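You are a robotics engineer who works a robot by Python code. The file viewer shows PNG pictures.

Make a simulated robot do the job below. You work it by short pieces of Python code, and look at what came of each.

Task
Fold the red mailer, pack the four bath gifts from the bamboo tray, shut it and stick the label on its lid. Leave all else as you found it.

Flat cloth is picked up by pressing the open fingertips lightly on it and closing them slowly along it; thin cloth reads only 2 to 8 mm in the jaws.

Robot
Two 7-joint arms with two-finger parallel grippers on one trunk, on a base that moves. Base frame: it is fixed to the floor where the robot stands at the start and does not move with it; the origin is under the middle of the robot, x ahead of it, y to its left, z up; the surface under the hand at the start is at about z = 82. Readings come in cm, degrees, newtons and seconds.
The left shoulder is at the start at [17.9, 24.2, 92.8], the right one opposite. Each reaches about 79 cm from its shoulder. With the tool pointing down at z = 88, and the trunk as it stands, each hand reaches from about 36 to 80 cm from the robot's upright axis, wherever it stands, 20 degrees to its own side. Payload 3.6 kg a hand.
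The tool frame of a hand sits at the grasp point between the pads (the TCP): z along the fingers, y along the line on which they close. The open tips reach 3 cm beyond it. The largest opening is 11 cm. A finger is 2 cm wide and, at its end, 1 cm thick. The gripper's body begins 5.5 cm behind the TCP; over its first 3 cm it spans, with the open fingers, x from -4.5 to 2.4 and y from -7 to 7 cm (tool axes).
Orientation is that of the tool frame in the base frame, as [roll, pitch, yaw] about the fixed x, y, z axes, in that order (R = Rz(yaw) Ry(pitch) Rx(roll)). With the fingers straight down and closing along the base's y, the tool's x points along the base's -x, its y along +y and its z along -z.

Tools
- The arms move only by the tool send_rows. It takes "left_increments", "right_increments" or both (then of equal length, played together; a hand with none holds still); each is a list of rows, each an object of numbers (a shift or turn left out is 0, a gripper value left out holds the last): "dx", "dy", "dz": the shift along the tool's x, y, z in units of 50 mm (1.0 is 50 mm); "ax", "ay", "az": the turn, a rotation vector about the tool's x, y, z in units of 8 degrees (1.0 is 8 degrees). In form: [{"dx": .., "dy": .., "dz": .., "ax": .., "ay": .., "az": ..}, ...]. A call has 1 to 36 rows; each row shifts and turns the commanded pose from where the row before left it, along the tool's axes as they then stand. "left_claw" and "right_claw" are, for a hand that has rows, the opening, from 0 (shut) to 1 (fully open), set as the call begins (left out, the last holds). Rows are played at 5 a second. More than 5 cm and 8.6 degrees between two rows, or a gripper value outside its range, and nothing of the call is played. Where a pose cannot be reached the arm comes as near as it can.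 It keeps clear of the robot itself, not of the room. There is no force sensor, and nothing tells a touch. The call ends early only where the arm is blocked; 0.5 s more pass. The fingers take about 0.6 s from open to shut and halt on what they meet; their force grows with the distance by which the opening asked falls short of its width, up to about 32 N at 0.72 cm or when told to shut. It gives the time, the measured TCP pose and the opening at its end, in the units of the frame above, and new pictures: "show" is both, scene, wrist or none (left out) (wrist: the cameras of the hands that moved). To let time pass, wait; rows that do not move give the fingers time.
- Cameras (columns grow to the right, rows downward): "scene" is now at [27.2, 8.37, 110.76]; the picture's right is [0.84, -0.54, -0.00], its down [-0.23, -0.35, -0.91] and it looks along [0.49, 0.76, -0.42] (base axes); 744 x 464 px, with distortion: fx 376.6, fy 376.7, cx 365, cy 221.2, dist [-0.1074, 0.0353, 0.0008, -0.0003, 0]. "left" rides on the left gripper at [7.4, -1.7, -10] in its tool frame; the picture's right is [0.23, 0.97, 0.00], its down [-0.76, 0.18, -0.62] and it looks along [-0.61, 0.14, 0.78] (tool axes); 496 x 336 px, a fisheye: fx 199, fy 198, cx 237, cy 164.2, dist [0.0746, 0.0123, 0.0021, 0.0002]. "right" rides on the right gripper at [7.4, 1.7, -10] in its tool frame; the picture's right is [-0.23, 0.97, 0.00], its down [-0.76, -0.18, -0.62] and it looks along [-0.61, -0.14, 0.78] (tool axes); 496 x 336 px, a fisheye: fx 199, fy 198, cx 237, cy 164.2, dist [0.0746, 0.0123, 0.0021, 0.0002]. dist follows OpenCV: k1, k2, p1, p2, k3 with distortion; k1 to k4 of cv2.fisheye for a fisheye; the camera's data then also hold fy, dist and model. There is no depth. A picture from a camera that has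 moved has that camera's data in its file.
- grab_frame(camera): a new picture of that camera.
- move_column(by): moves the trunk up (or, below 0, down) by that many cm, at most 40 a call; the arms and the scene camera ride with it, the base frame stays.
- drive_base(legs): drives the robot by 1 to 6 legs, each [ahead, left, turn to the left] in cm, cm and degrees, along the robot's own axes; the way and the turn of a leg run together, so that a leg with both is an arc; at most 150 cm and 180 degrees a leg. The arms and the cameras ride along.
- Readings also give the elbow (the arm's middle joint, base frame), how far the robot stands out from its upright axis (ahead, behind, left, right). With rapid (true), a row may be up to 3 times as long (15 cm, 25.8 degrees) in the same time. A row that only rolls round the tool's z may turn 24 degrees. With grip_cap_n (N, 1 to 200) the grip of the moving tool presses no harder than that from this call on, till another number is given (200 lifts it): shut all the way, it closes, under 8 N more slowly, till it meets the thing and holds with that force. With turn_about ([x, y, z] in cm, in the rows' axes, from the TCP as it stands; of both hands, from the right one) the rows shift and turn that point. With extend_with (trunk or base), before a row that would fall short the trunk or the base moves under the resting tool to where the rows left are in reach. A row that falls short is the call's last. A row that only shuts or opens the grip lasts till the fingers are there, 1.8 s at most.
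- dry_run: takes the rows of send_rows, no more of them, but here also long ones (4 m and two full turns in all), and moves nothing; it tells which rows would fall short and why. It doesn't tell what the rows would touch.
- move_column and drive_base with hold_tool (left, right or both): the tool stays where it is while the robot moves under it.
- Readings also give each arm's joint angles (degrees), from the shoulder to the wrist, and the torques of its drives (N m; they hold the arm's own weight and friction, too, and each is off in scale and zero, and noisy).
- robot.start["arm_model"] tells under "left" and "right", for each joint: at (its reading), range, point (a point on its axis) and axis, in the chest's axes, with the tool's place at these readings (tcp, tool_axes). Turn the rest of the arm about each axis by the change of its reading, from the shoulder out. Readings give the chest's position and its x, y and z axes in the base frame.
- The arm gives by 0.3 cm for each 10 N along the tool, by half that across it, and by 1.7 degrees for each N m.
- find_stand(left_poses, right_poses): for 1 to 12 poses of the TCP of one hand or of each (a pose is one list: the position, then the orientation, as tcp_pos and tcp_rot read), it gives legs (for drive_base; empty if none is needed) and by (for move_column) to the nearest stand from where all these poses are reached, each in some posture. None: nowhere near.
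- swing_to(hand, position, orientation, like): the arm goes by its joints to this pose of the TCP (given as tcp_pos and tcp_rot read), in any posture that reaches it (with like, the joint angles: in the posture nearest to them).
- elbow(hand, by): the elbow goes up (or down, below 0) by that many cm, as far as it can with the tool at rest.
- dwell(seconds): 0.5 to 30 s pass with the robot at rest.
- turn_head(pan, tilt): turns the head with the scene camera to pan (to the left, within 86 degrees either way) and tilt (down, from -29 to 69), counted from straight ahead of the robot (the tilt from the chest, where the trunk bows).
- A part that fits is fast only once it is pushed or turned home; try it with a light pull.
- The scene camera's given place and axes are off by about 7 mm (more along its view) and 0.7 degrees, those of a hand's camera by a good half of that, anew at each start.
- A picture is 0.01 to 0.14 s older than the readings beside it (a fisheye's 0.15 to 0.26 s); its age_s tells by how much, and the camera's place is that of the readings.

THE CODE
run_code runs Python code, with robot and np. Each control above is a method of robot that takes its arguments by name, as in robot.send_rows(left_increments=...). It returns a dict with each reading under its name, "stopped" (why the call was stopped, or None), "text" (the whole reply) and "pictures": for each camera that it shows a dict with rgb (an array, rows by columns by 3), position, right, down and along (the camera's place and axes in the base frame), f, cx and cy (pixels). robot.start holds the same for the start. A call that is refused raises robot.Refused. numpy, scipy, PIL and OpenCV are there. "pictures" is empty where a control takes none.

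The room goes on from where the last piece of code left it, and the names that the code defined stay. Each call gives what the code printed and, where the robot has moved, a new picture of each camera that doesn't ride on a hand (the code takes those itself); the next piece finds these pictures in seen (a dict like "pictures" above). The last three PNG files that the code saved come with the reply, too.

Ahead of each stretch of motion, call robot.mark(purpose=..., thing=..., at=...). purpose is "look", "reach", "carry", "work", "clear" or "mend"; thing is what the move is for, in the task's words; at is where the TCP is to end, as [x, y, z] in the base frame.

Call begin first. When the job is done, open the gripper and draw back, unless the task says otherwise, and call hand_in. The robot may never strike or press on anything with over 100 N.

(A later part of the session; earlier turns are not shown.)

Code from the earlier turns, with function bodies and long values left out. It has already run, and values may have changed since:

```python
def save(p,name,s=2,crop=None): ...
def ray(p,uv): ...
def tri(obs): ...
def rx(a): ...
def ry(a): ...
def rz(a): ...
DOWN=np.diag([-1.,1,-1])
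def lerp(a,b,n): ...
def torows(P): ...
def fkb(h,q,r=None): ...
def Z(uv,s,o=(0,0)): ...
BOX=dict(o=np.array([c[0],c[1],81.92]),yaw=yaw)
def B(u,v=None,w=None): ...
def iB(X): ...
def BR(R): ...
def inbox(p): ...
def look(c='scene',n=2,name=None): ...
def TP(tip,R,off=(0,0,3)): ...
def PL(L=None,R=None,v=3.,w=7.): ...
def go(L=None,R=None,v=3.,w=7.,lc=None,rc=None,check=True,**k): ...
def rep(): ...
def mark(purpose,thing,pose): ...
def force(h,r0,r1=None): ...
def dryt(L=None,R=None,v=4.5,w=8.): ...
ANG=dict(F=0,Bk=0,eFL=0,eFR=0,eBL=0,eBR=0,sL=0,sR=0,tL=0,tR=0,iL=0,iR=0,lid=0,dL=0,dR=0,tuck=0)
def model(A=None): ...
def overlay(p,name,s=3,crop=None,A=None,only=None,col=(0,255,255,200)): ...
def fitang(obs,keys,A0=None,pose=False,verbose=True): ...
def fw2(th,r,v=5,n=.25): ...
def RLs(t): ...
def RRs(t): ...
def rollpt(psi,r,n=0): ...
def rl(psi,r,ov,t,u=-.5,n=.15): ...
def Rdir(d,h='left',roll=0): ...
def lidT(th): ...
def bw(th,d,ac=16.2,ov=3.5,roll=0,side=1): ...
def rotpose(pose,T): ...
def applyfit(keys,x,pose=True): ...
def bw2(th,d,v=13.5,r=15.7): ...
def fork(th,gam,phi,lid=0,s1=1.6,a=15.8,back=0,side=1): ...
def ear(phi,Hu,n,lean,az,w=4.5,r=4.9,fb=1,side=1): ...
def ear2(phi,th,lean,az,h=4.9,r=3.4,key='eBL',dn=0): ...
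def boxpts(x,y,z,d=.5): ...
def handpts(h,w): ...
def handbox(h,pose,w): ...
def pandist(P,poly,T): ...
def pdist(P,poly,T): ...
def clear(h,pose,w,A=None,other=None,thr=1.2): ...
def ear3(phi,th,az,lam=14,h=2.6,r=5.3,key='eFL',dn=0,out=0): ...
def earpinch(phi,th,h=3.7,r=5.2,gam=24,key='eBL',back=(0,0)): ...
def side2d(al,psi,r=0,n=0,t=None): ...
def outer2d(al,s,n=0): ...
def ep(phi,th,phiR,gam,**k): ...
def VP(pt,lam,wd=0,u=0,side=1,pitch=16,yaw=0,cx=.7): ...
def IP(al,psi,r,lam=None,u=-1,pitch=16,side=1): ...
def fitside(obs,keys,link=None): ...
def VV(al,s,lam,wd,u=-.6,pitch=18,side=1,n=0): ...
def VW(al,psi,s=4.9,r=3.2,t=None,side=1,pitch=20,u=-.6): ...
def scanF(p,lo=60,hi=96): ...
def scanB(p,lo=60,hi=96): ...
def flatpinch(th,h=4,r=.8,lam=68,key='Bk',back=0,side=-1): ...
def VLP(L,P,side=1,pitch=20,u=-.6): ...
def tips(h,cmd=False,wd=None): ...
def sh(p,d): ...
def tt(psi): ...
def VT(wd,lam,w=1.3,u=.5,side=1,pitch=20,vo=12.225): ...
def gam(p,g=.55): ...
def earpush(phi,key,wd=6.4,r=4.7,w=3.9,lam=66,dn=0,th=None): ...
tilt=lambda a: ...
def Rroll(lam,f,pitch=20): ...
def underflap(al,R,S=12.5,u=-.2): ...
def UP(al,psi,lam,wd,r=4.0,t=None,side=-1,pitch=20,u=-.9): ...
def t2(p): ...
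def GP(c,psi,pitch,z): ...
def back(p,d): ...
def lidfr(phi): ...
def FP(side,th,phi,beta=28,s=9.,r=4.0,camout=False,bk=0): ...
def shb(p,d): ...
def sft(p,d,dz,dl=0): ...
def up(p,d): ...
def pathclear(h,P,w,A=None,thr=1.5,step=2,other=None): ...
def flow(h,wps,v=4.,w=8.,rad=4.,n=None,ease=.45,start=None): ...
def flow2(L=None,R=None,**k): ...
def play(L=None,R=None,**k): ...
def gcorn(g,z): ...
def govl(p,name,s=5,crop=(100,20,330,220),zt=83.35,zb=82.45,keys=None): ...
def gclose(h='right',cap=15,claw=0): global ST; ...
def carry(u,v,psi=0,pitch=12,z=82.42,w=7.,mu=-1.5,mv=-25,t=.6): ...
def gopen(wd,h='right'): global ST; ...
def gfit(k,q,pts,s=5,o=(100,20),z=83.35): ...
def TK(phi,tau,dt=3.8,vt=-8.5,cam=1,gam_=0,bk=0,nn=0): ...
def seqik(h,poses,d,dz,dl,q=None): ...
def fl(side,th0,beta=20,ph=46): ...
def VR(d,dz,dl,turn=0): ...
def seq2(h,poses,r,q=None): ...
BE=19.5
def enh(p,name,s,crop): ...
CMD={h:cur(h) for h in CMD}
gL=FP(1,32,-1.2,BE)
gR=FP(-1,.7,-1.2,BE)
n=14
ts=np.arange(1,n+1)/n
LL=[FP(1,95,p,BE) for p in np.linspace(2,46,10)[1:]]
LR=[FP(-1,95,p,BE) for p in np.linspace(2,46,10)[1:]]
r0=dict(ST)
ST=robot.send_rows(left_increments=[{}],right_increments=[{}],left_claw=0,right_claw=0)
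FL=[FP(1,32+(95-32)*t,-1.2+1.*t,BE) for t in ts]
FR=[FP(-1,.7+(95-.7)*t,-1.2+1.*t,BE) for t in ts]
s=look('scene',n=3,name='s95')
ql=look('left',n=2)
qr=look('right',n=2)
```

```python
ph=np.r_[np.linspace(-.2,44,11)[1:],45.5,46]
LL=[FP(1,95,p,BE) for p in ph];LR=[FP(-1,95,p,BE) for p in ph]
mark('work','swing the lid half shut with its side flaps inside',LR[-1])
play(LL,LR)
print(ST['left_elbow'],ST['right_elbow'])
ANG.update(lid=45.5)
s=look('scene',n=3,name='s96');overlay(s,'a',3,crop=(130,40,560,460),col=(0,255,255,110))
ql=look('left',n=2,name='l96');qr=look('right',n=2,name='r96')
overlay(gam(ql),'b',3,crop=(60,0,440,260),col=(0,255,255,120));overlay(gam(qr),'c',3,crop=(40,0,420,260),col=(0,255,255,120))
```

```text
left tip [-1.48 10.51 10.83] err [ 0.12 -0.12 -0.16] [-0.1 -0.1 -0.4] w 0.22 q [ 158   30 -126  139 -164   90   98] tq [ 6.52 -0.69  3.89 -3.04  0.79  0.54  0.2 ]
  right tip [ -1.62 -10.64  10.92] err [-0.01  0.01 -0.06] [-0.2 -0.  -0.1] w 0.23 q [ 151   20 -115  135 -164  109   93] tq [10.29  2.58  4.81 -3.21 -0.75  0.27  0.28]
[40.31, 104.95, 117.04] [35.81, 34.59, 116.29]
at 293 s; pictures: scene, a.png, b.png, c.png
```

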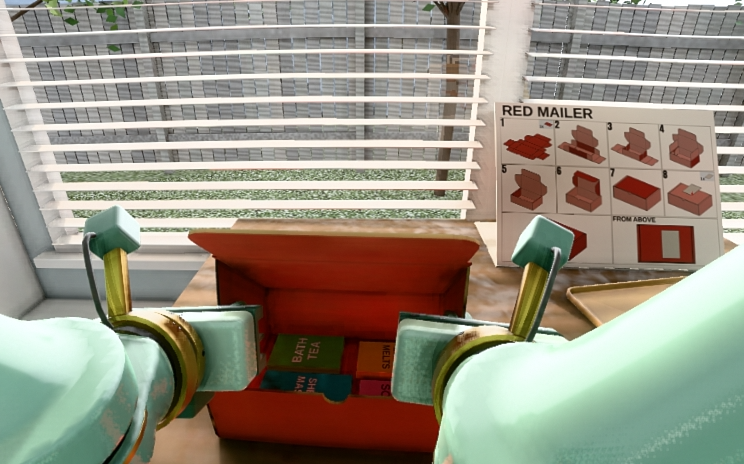

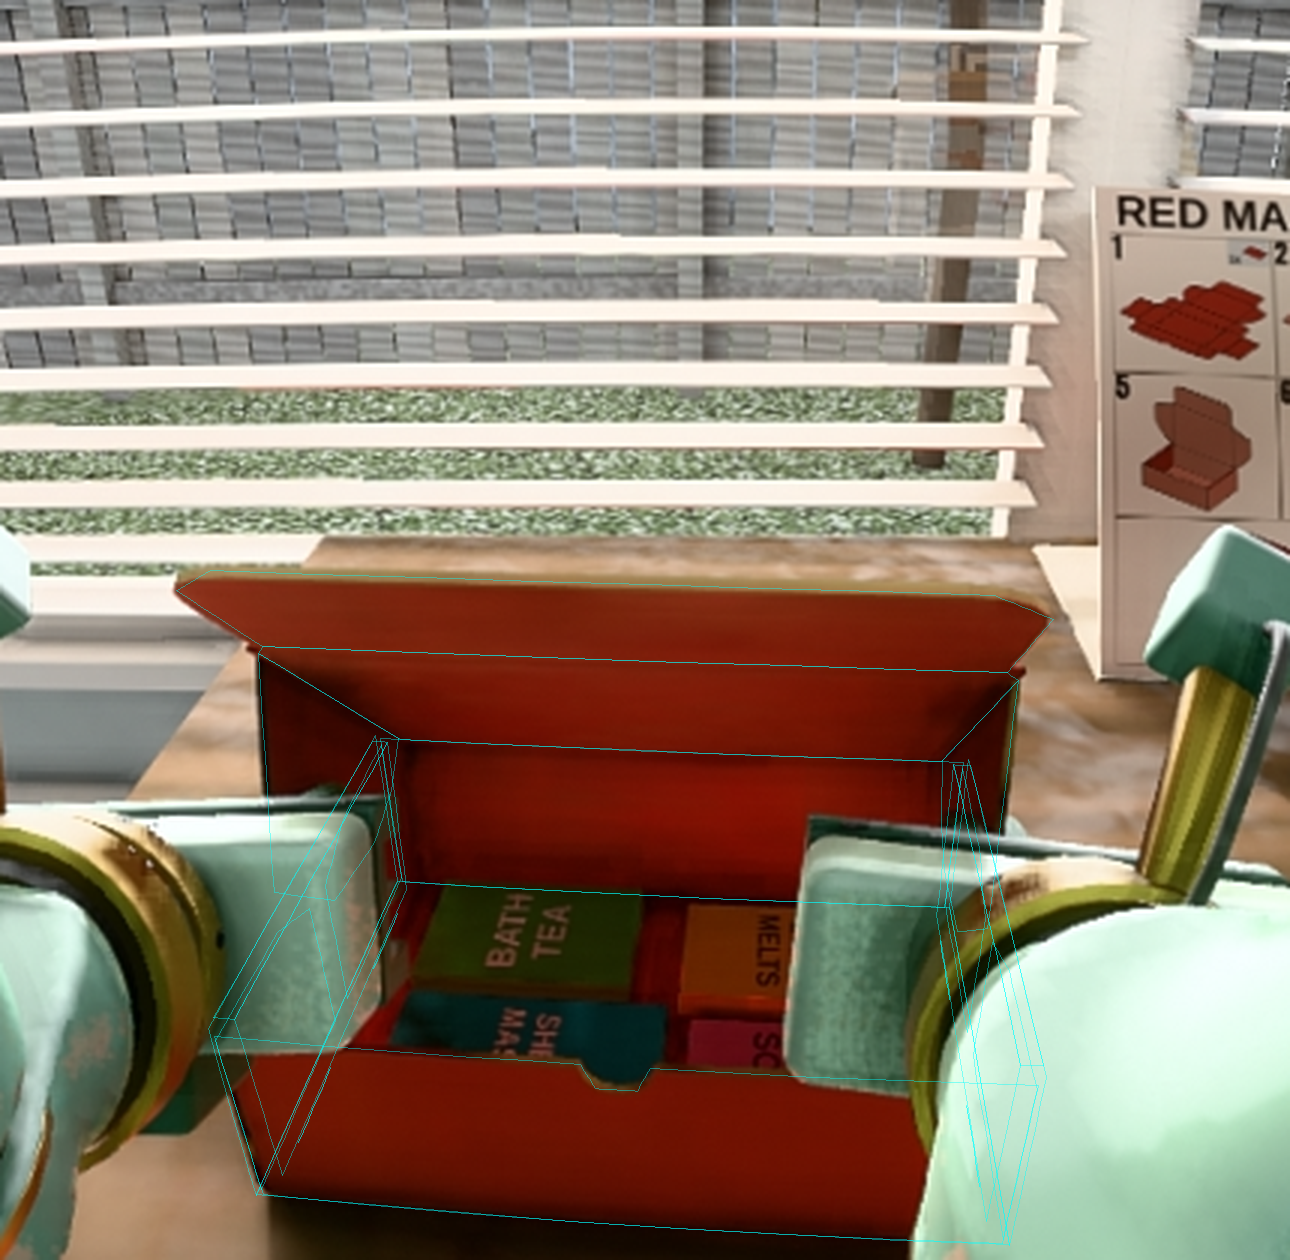

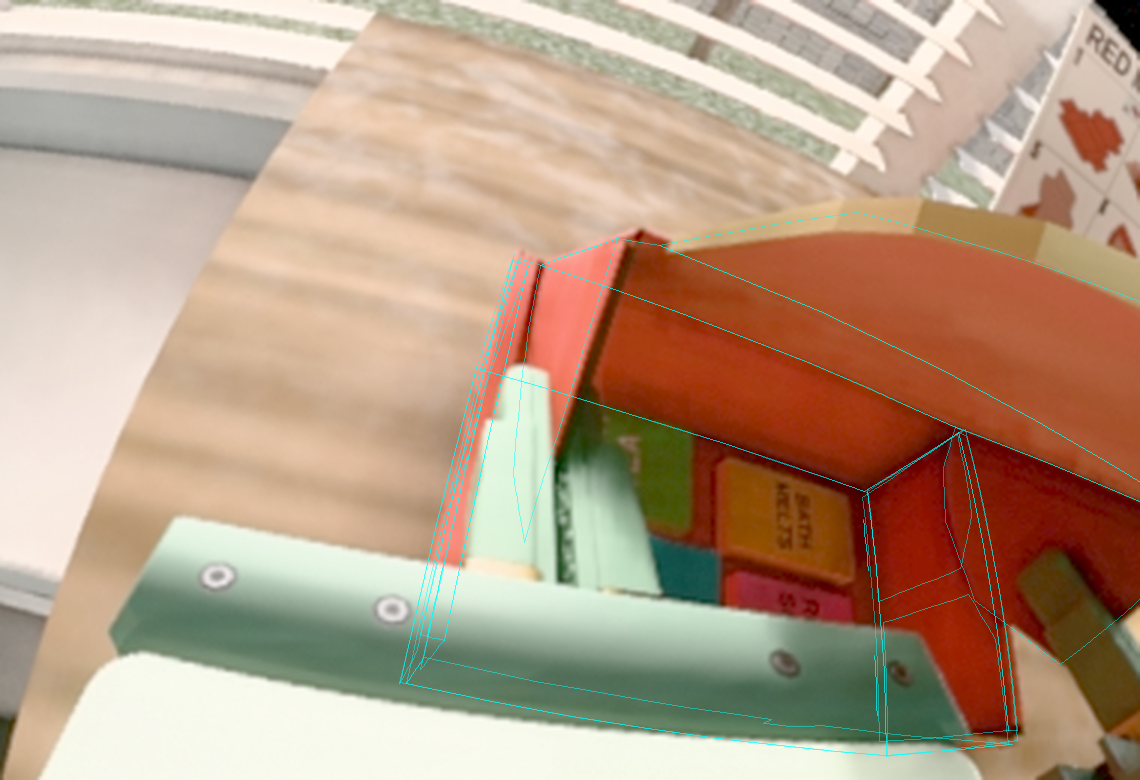

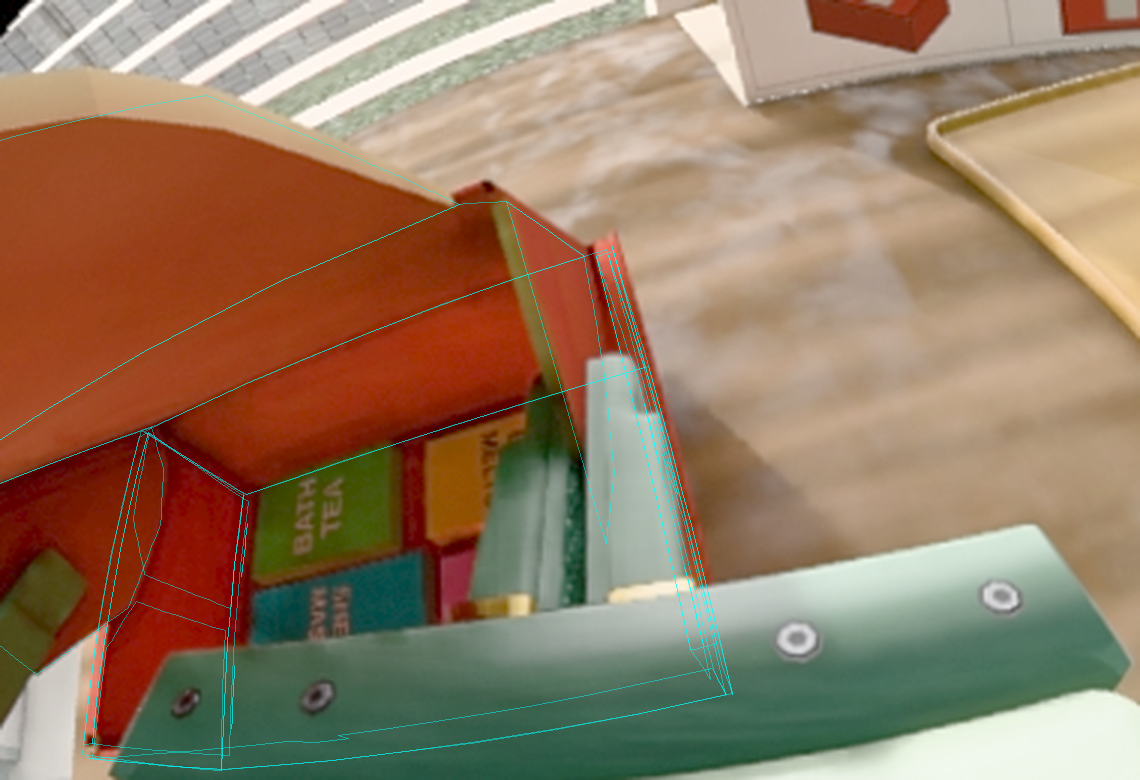

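```python
ANG.update(dR=88.5)
GA=14
def TKK(phi,tau,bk=0,nn=0): return TK(phi,tau,dt=4.7,vt=-8.8,cam=-1,gam_=GA,bk=bk,nn=nn)
c=CMD['right'];a=sh(back(c,4.6),(0,-.5,0));preT=TKK(46,0,bk=4.2)
m=sh(lerp(a,preT,10)[4],(-1.,-5,0))
FR=flow('right',[a,m,preT],v=3.2,w=8.2,rad=[1.,5],ease=.3)
print(len(FR));pathclear('right',FR,2.2,thr=1.2,step=1,other=(CMD['left'],.25))
print(dryt(None,FR,4.95,8.55))
E,Q=seq2('right',FR[::2]+[TKK(46,t) for t in (0,25,50,75,104)]+[TKK(69,100)],ST);print(E);print(Q)
rows=torows(PL(None,FR+[TKK(46,0)],4.95,8.55)['right']);
print(robot.dry_run(right_increments=torows([CMD['right']]+FR[1::2]+[TKK(46,t) for t in (0,25,50,75,104)]+[TKK(69,100)]))['text'])
```

```text
20
    right 0 [ -3.5 -10.8  11.8] f+-dR:0.50 f--dR:1.17
    right 1 [ -5.7 -11.3  12.9] f--dR:1.16
    right 2 [ -5.9 -11.9  13.1] f--dR:1.09
(20, 'every row is in reach')
[0. 0. 0. 0. 0. 0. 0. 0. 0. 0. 0. 0. 0. 0. 0. 0.]
[[ 155.   20. -114.  138. -161.  110.   95.]
 [ 149.   32. -101.  142. -154.  108.   89.]
 [ 136.   46.  -85.  141. -143.   98.   82.]
 [ 124.   56.  -71.  137. -126.   87.   77.]
 [ 114.   62.  -62.  131. -108.   77.   72.]
 [ 106.   64.  -56.  124.  -90.   71.   65.]
 [  98.   64.  -52.  118.  -73.   67.   58.]
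 [  92.   61.  -49.  112.  -59.   66.   52.]
 [  85.   57.  -46.  107.  -46.   65.   49.]
 [  81.   53.  -45.  105.  -37.   65.   46.]
 [  82.   48.  -46.  107.  -38.   57.   52.]
 [  83.   48.  -46.  107.  -44.   63.   29.]
 [  85.   49.  -49.  107.  -49.   66.    5.]
 [  87.   50.  -52.  107.  -54.   67.  -16.]
 [  89.   51.  -53.  107.  -60.   64.  -40.]
 [  80.   56.  -54.  116.  -64.   54.  -56.]]
every row is in reach
at 293 s; pictures: scene
```

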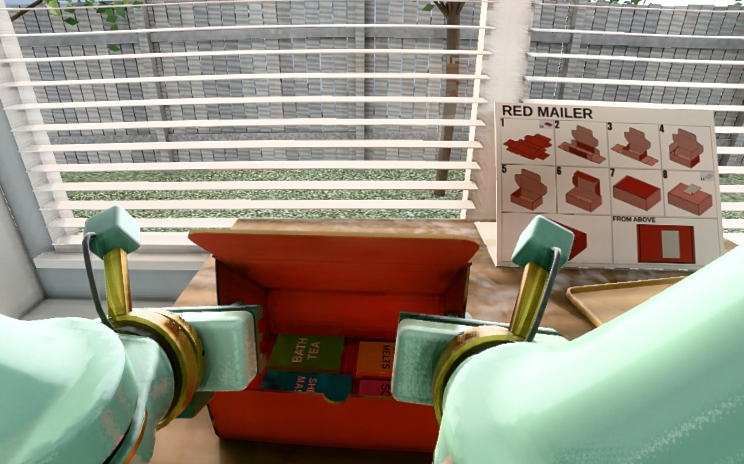

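```python
mark('clear','right side flap of the lid',a)
print(gopen(2.2))
mark('reach','tuck flap of the lid',preT)
play(None,FR)
print(ST['right_elbow'])
s=look('scene',n=3,name='s97');overlay(s,'a',3,crop=(130,140,600,460),col=(0,255,255,110))
ql=look('left',n=2,name='l97');qr=look('right',n=2,name='r97')
overlay(gam(ql),'b',3,crop=(60,0,496,260),col=(0,255,255,120));overlay(gam(qr),'c',3,crop=(40,0,420,260),col=(0,255,255,120))
```

```text
2.18
  left tip [-1.56 10.7  10.86] err [ 0.05  0.04 -0.13] [ 0.2 -0.1  0.1] w 0.2 q [ 158   30 -126  139 -164   91   97] tq [ 6.58 -0.5   6.67 -3.78 -0.53  0.    0.09]
  right tip [ -5.82 -12.87  20.66] err [-0.03  0.    0.08] [ 0.   0.2 -0.2] w 2.18 q [ 92  58 -62 105 -22  62  36] tq [11.12  3.38  6.99  0.19  0.67 -0.01  0.07]
[28.01, 18.29, 92.53]
at 298 s; pictures: scene, a.png, b.png, c.png
```

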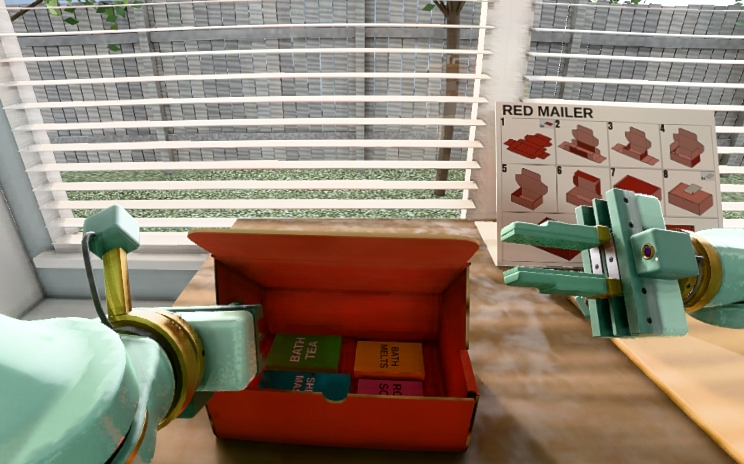

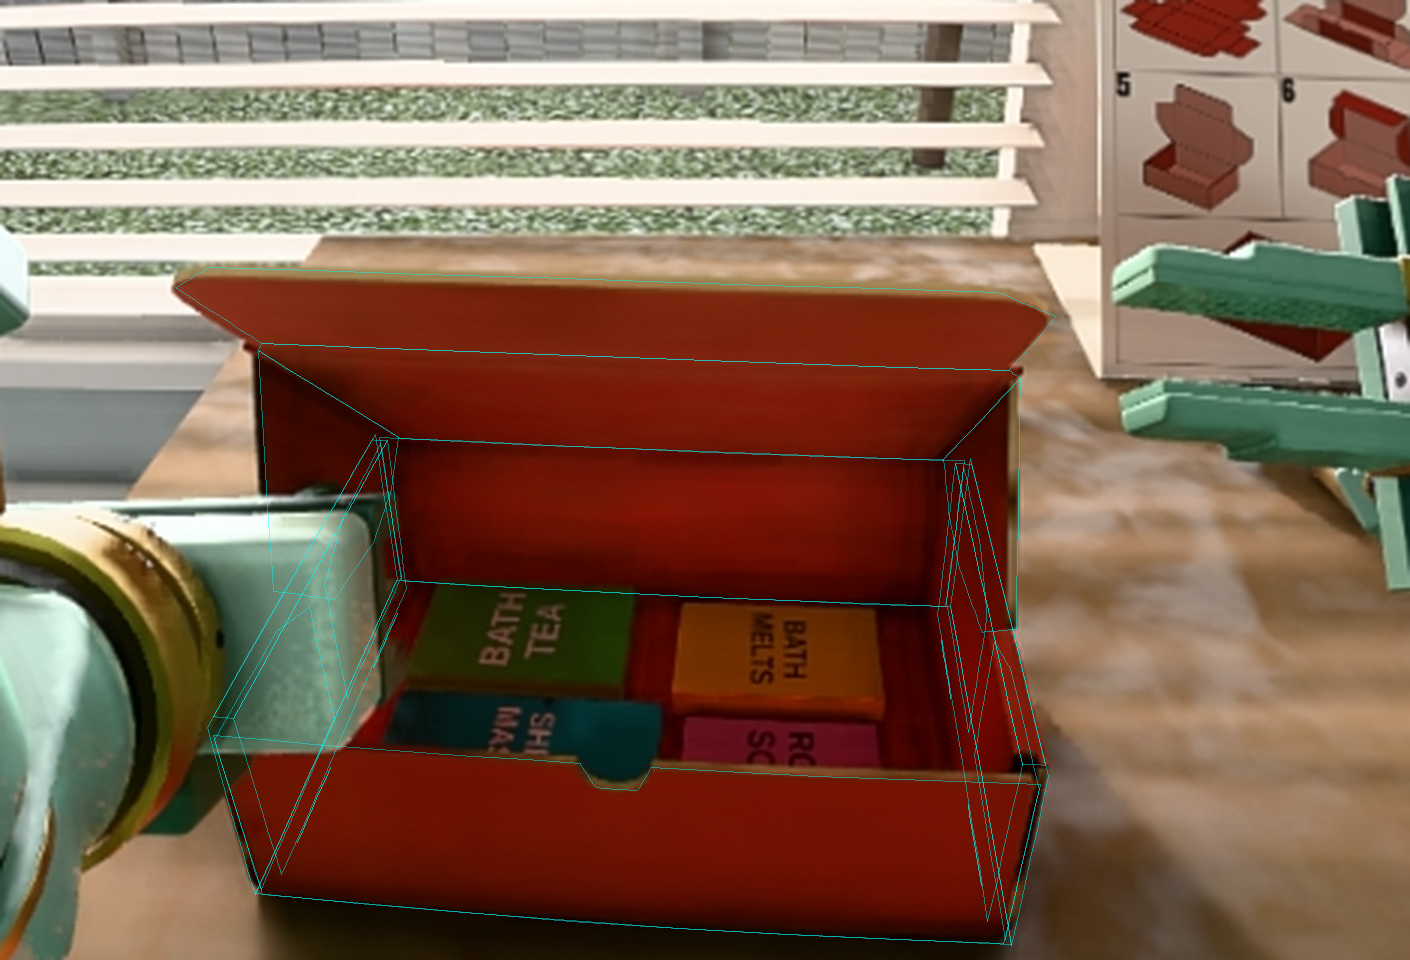

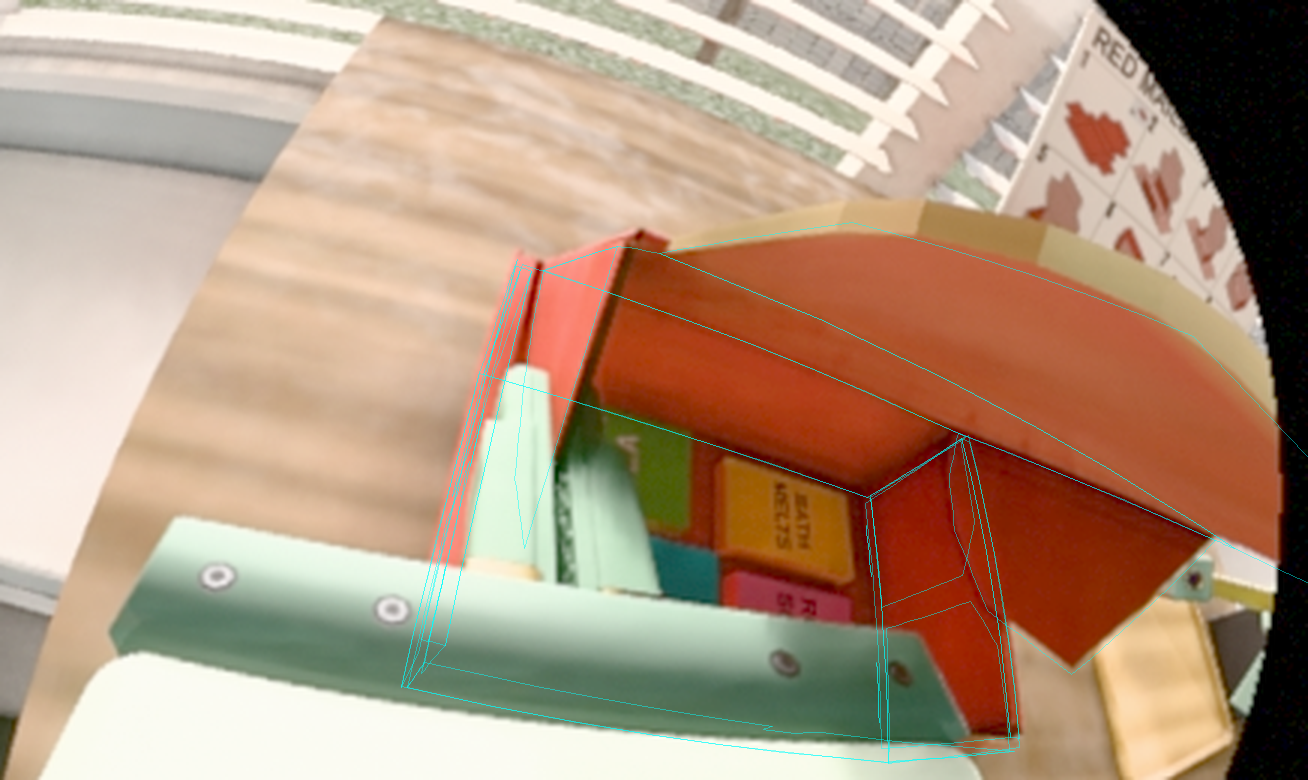

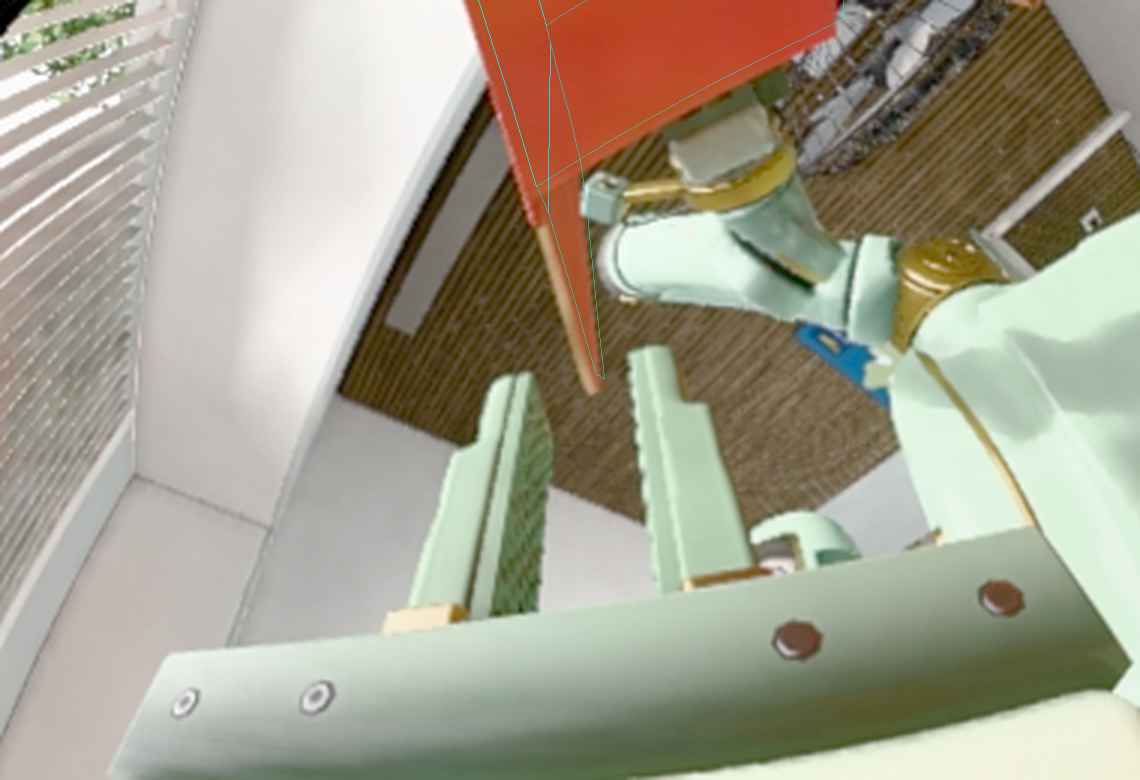

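```python
save(gam(qr),'a',8,crop=(180,0,330,140));save(gam(s),'b',10,crop=(430,220,530,330));save(gam(s),'c',10,crop=(170,215,270,300))
```

```text
at 298 s; pictures: a.png, b.png, c.png
```

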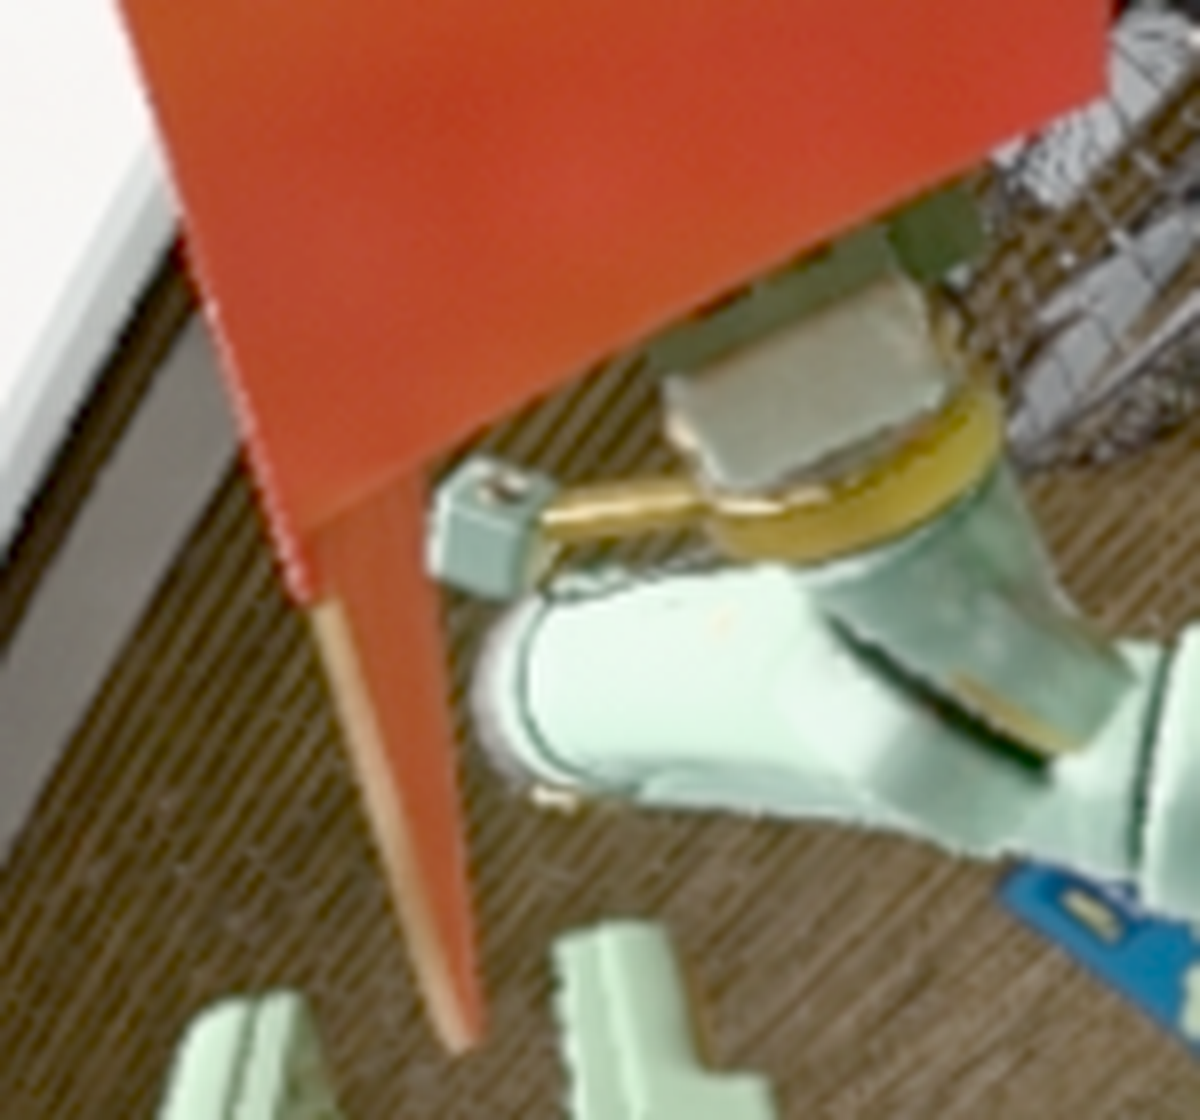

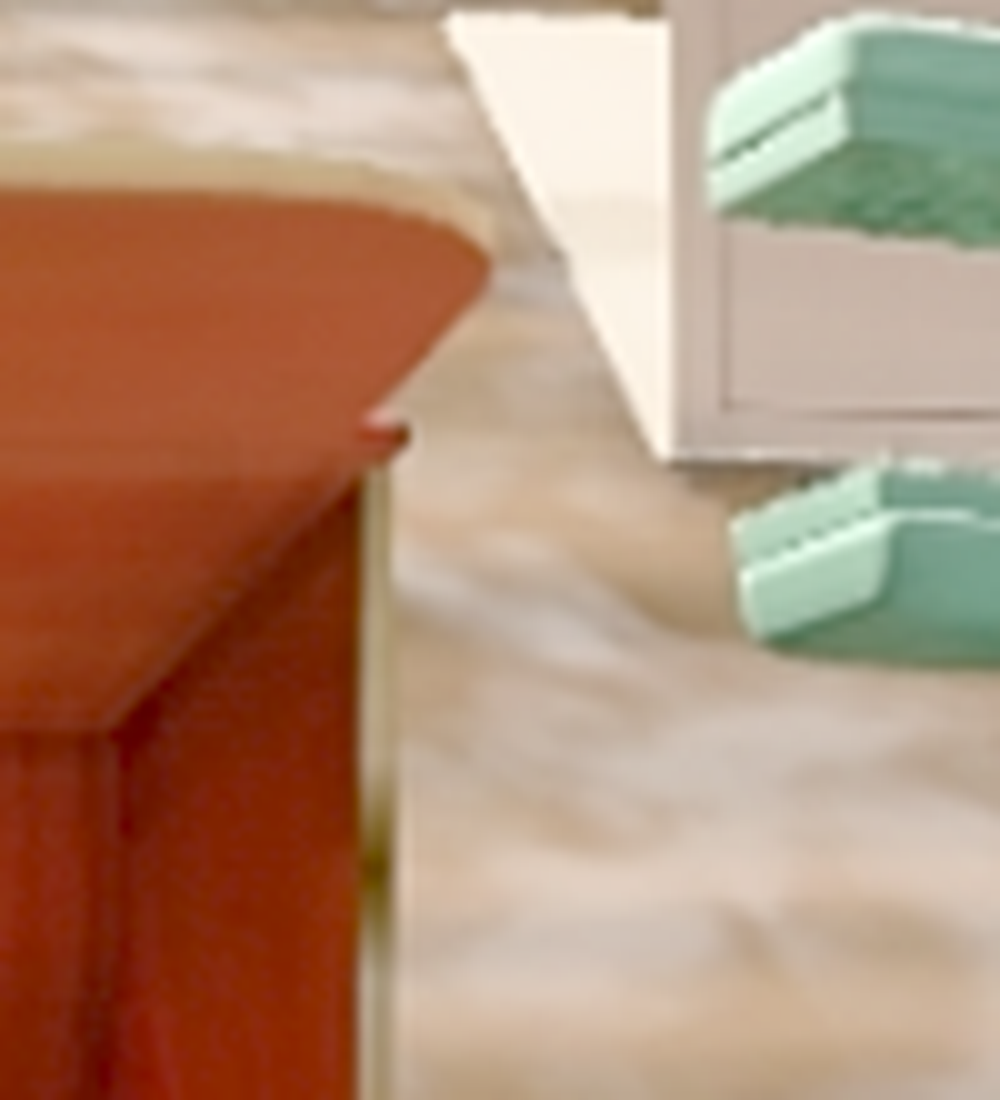

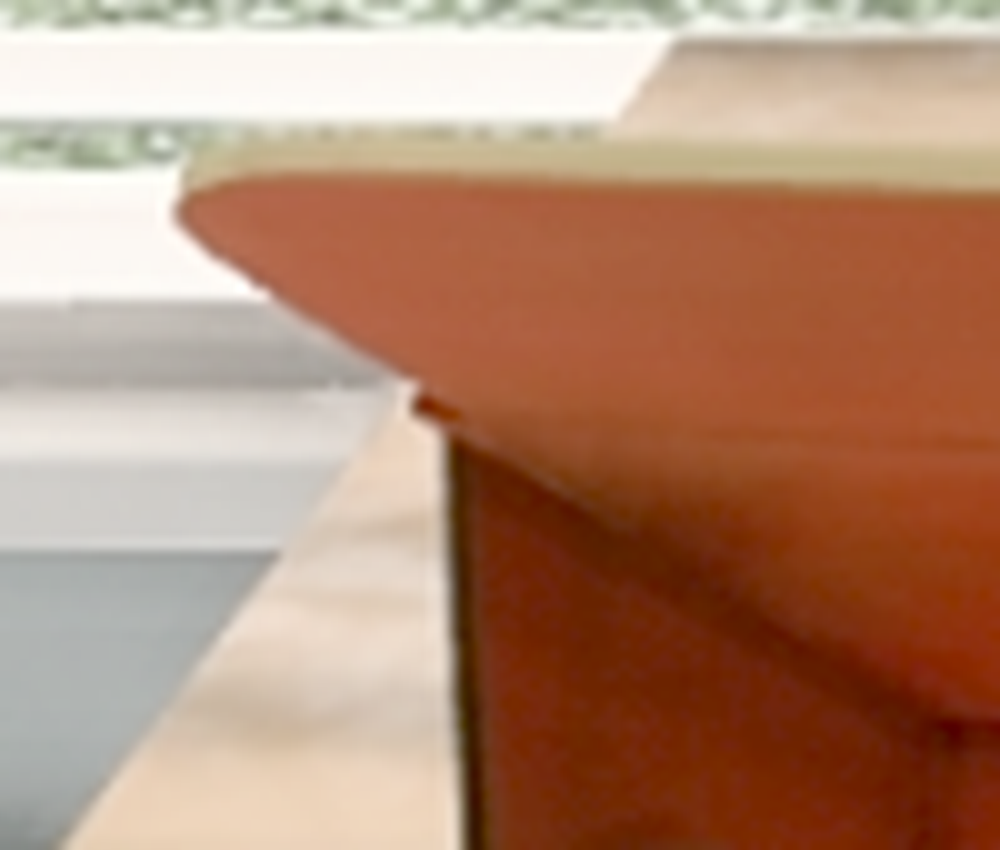

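```python
H,S,D=lidfr(46)
def lidc(X): x=iB(X)-H;return np.array([x@S,x@D,x[1]]).round(2)
X,e=tri([(qr,Z((312,600),8,(180,0))),(s,Z((409,428),10,(430,220)))]);print('lid corner s,d,v',lidc(X),e)
def onv(p,uv,v):
    pb=inbox(p);d=ray(pb,uv)[0];return B(pb['position']+d*(v-pb['position'][1])/d[1])
for nm,uv,v in (('corner',(312,600),-11.0),('flap start',(305,530),-11.12),('flap tip',(1106,98),-11.33),('tuck round',(462,1045),-10.4),('flap mid',(700,310),-11.2)):
    print(nm,lidc(onv(qr,Z(uv,8,(180,0)),v)))
for nm,uv,o,v in (('R',(409,428),(430,220),-11.),('L',(413,400),(170,215),11.)): 
    pb=inbox(s);d=ray(pb,Z(uv,10,o))[0];Ht=H+15*S;t=(Ht[0]-pb['position'][0])/d[0];print(nm,(pb['position']+d*t).round(2),Ht.round(2))
```

```text
lid corner s,d,v [ 15.01  -0.17 -10.91] [0.10672594348316666, 0.10672594348319693]
corner [ 15.02  -0.26 -11.  ]
flap start [ 14.33  -0.12 -11.12]
flap tip [ 12.     6.45 -11.33]
tuck round [ 20.94  -0.25 -10.4 ]
flap mid [ 13.21   3.28 -11.2 ]
R [ -3.16 -10.87  18.09] [-3.16  0.   18.02]
L [-3.16 11.06 17.95] [-3.16  0.   18.02]
at 298 s; pictures: none, as the robot has not moved
```

```python
def TKK(phi,tau,bk=0,nn=0): return TK(phi,tau,dt=5.05,vt=-8.95,cam=-1,gam_=11,bk=bk,nn=nn)
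for t in (0,15,30,40,50): print(t,clear('left',CMD['left'],.25,{'tuck':t},thr=2.),'|',clear('right',TKK(46,t),.25,{'tuck':t},thr=1.5))
for ph_,t in ((46,70),(46,100),(60,102),(65,102),(67,101)): print(ph_,t,clear('right',TKK(ph_,t),.25,{'tuck':t,'lid':ph_-.5},thr=1.5),model({'tuck':t,'lid':ph_-.5})[0]['tuck'][2].round(2))
gT=TKK(45.4,0)
mark('reach','tuck flap of the lid',gT)
play(None,flow('right',[gT],v=1.6,w=5))
qr=look('right',n=2,name='r98');overlay(gam(qr),'c',3,crop=(40,0,420,260),col=(0,255,255,120),A={'lid':44.9})
```

```text
0 hands 16.9 f+-dL:-0.00 f--dL:-0.00 | hands 13.3 f+-tuck:0.00 f--tuck:-0.00
15 hands 16.9 f+-dL:-0.00 f--dL:-0.00 cam-tuck:1.72 | hands 13.1 f+-tuck:-0.00 f--tuck:-0.00
30 hands 16.9 f+-dL:-0.00 f--dL:-0.00 body-tuck:1.45 | hands 12.9 f+-tuck:-0.00 f--tuck:-0.00
40 hands 16.9 f+-dL:-0.00 f--dL:-0.00 body-tuck:0.28 | hands 12.9 f+-tuck:-0.00 f--tuck:-0.00
50 hands 16.9 f+-tuck:1.75 f+-dL:-0.00 f--tuck:1.96 f--dL:-0.00 body-tuck:-0.11 | hands 12.9 f+-tuck:-0.00 f--tuck:-0.00
46 70 hands 12.9 f+-tuck:0.00 f--tuck:-0.00 [-9.36 -8.8  14.99]
46 100 hands 13.0 f+-tuck:0.00 f+-dR:0.20 f--tuck:-0.00 f--dR:1.46 [-7.01 -8.8  12.3 ]
60 102 hands 12.8 f+-tuck:-0.00 f+-dR:0.17 f--tuck:-0.00 f--dR:1.33 [-7.49 -8.8   8.54]
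65 102 hands 12.9 f+-F:0.76 f+-tuck:-0.00 f+-eFR:0.86 f+-sR:0.52 f+-tR:0.47 f+-iR:0.48 f+-dR:0.17 f--F:0.56 f--tuck:-0.00 f--eFR:1.17 f--sR:0.87 f--tR:0.74 f--iR:0.74 f--dR:1.33 [-7.51 -8.8   7.22]
67 101 hands 13.0 f+-F:0.47 f+-tuck:-0.00 f+-eFR:0.39 f+-sR:0.05 f+-tR:-0.01 f+-iR:0.04 f+-dR:0.20 f--F:0.07 f--tuck:-0.00 f--eFR:0.68 f--sR:0.37 f--tR:0.28 f--iR:0.28 f--dR:1.39 [-7.61 -8.8   6.71]
  left tip [-1.55 10.69 10.86] err [ 0.06  0.03 -0.13] [ 0.2 -0.1  0.1] w 0.2 q [ 158   30 -126  139 -164   91   97] tq [ 7.3  -0.43  6.64 -3.44 -0.63 -0.08  0.15]
  right tip [-6.71 -9.   21.62] err [-0.07 -0.05 -0.06] [-0.  -0.1  0.1] w 2.18 q [ 96  56 -64 110 -22  50  45] tq [12.07  2.35  6.71 -0.23  0.46 -0.1   0.14]
at 299 s; pictures: scene, c.png
```

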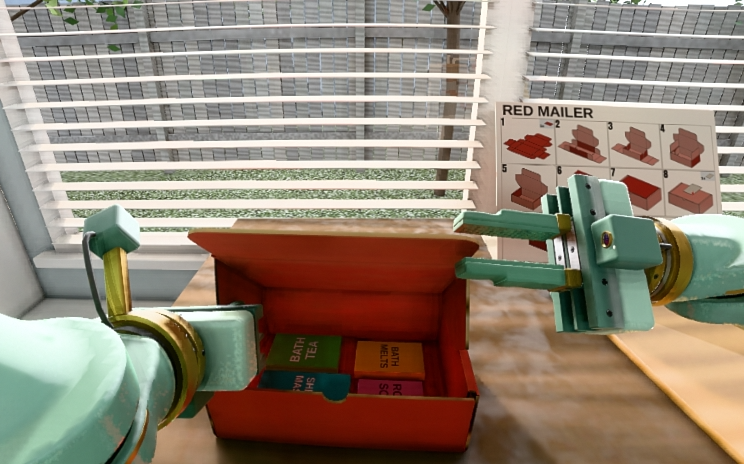

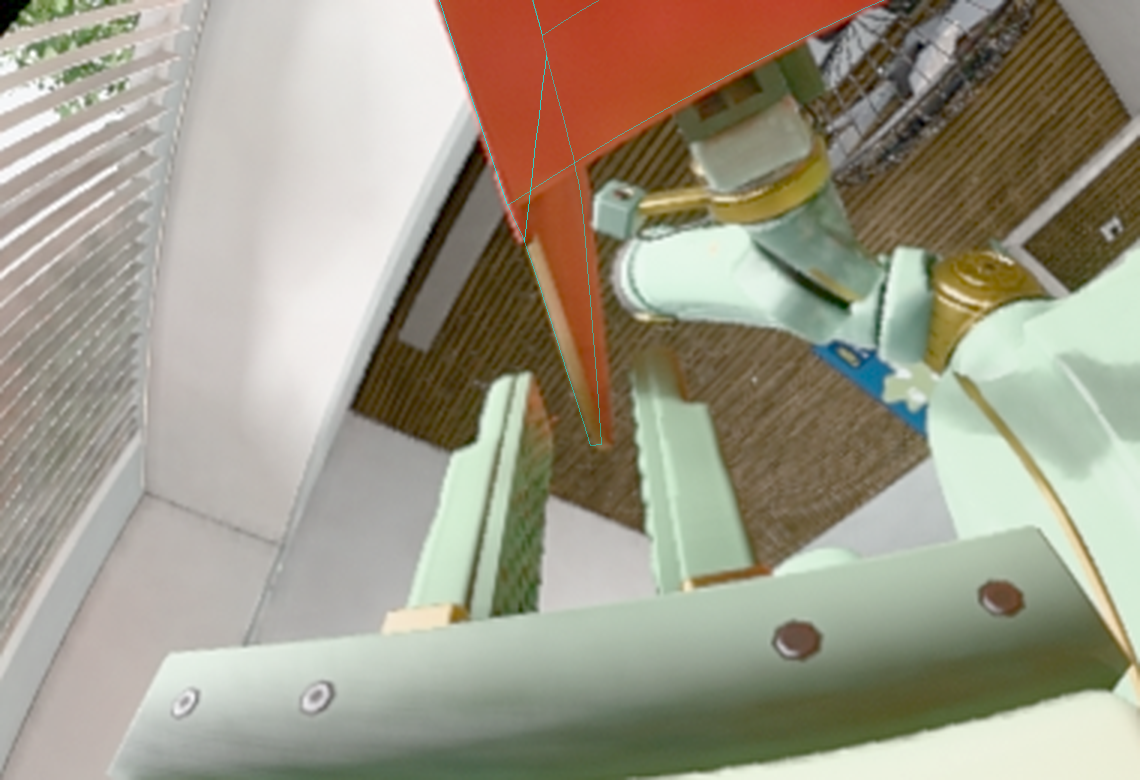

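```python
PH=45.7
mark('work','fold the tuck flap of the lid',TKK(PH,34))
go(None,[TKK(PH,0)],v=1,rc=0.)
r0=dict(ST)
play(None,[TKK(PH,t) for t in (5,11,17,23,29,33,34)])
ANG.update(tuck=33,lid=PH-.5)
s=look('scene',n=3,name='s99');overlay(s,'a',3,crop=(130,140,600,460),col=(0,255,255,110))
qr=look('right',n=2,name='r99');overlay(gam(qr),'c',3,crop=(40,0,420,260),col=(0,255,255,120))
```

```text
left tip [-1.55 10.69 10.86] err [ 0.06  0.03 -0.13] [ 0.2 -0.1  0.1] w 0.2 q [ 158   30 -125  139 -164   91   97] tq [ 6.96 -1.11  6.56 -3.81 -0.68 -0.04  0.19]
  right tip [-6.74 -9.   21.58] err [-0.03 -0.05 -0.02] [0.  0.2 0. ] w 0.18 q [ 96  56 -63 110 -22  50  45] tq [11.37  2.46  6.7  -0.26  0.49  0.12  0.13]
  left tip [-1.4  10.76 10.77] err [ 0.2   0.09 -0.23] [ 0.1 -0.3  0.2] w 0.2 q [ 158   30 -126  139 -164   91   98] tq [ 7.81 -0.53  7.71 -3.15 -0.71 -0.14  0.1 ]
  right tip [-8.09 -8.9  18.9 ] err [-0.03  0.05 -0.1 ] [ 0.3  0.5 -0.1] w 0.19 q [ 91  55 -58 111 -34  56  17] tq [12.41  3.15  6.82  0.6   0.3  -0.19 -0.21]
at 302 s; pictures: scene, a.png, c.png
```

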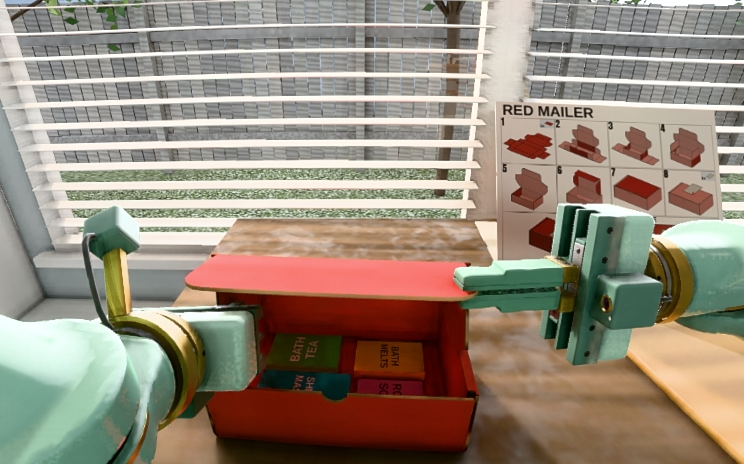

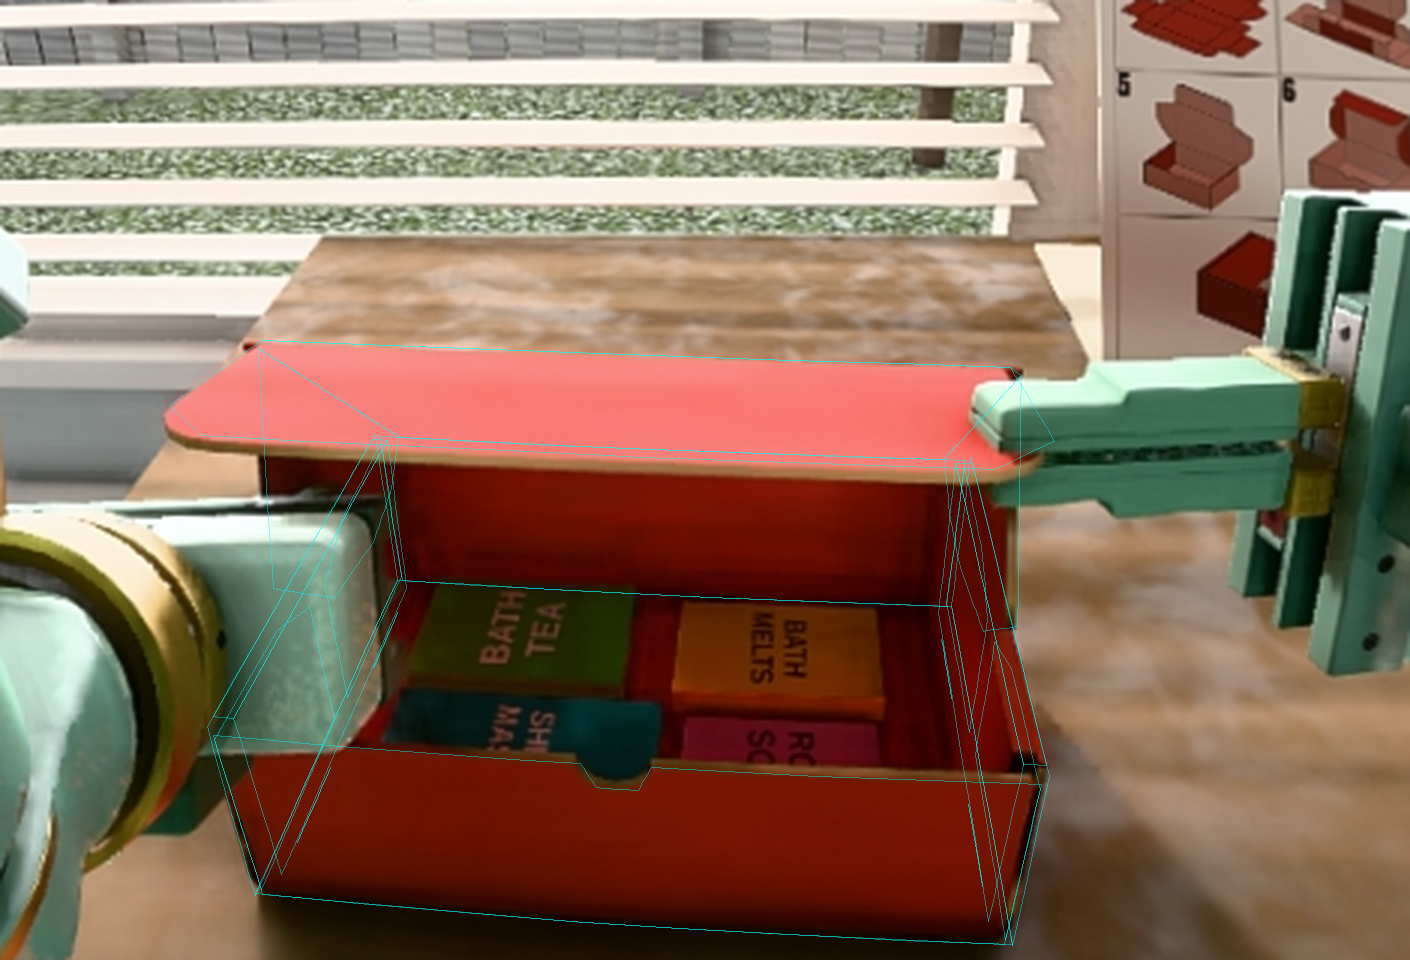

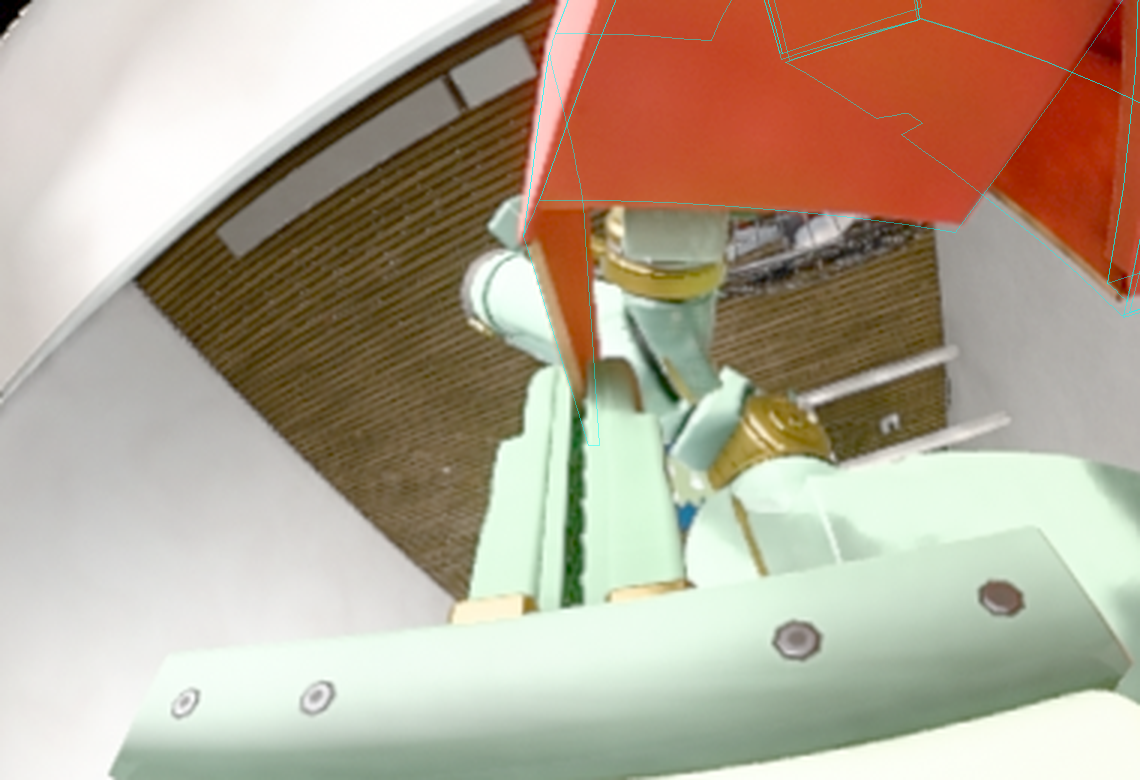

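```python
def HL(u,v,w,lean=8,pitch=0,yaw=0):
    return TP((u,v,w),rz(yaw)@rx(-lean)@ry(-pitch)@rz(180)@DOWN)
hold=HL(5.9,12.45,7.75);hov=up(hold,2.0)
c=CMD['left'];tipc=c[0]+c[1][:,2]*3
Ra=BR(rz(-13))@BR(np.eye(3)).T@c[1];ta=tipc-c[1][:,2]*4.5+BR(np.eye(3))@np.array([0,.7,0]);a=(ta-Ra[:,2]*3,Ra)
b=sh(a,(0.5,7.5,1));m=(B(3,19,16),lerp(b,hov,10)[6][1])
A={'tuck':27,'dL':88.5}
FL=flow('left',[a,b,m,hov],v=3.2,w=8,rad=[1.,4,4],ease=.3)
print(len(FL));pathclear('left',FL[:5],2.4,A,thr=1.3,step=1,other=(CMD['right'],.2));pathclear('left',FL[5:],2.4,A,thr=1.5,step=1,other=(CMD['right'],.2))
print(clear('left',hold,0,A,thr=2.5))
print(dryt(FL,None,4.95,8.55))
E,Q=seq2('left',FL[::2]+[hold],ST);print(E);print([fkb('left',q)[2][3].round().tolist() for q in Q]);print(Q[-1])
```

```text
14
    left 0 [-3.1 10.9 11.7] f+-dL:1.19 f--dL:0.74
    left 1 [-5.4 11.3 12.7] f+-dL:1.17
    left 6 [ 5.4 14.2 10.7] f+-lid:1.03 f+-dL:1.03
    left 7 [ 5.8 12.9 10. ] f+-lid:-0.05 f+-dL:-0.02
    left 8 [ 5.9 12.4  9.8] f+-lid:-0.12 f+-dL:-0.08
    left 8 [ 5.9 12.4  9.8] f+-lid:-0.12 f+-dL:-0.08
hands 19.2 f+-Bk:0.65 f+-lid:0.47 f+-eBL:0.44 f+-sL:0.05 f+-tL:0.03 f+-iL:0.14 f+-dL:0.44 f--Bk:0.82 f--lid:1.38 f--eBL:0.63 f--sL:0.24 f--tL:0.24 f--iL:0.88 f--dL:1.28 body-lid:1.92 body-dL:1.92
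(14, 'left hand would fall short: row 2, 3 (row 2: joint 4, 5 at its end (1 is at the shoulder); short by 2.3 cm and 6.0 degrees; another posture of the arm reaches the last pose; with extend_with the robot looks for a place from which the rows are in reach)')
[0. 2. 0. 0. 0. 0. 0. 0.]
[[39.0, 108.0, 116.0], [38.0, 117.0, 105.0], [36.0, 119.0, 101.0], [39.0, 116.0, 103.0], [42.0, 113.0, 105.0], [45.0, 107.0, 108.0], [47.0, 100.0, 108.0], [47.0, 100.0, 107.0]]
[ 131.   24.  -97.   66. -106.  113.    3.]
at 302 s; pictures: scene
```

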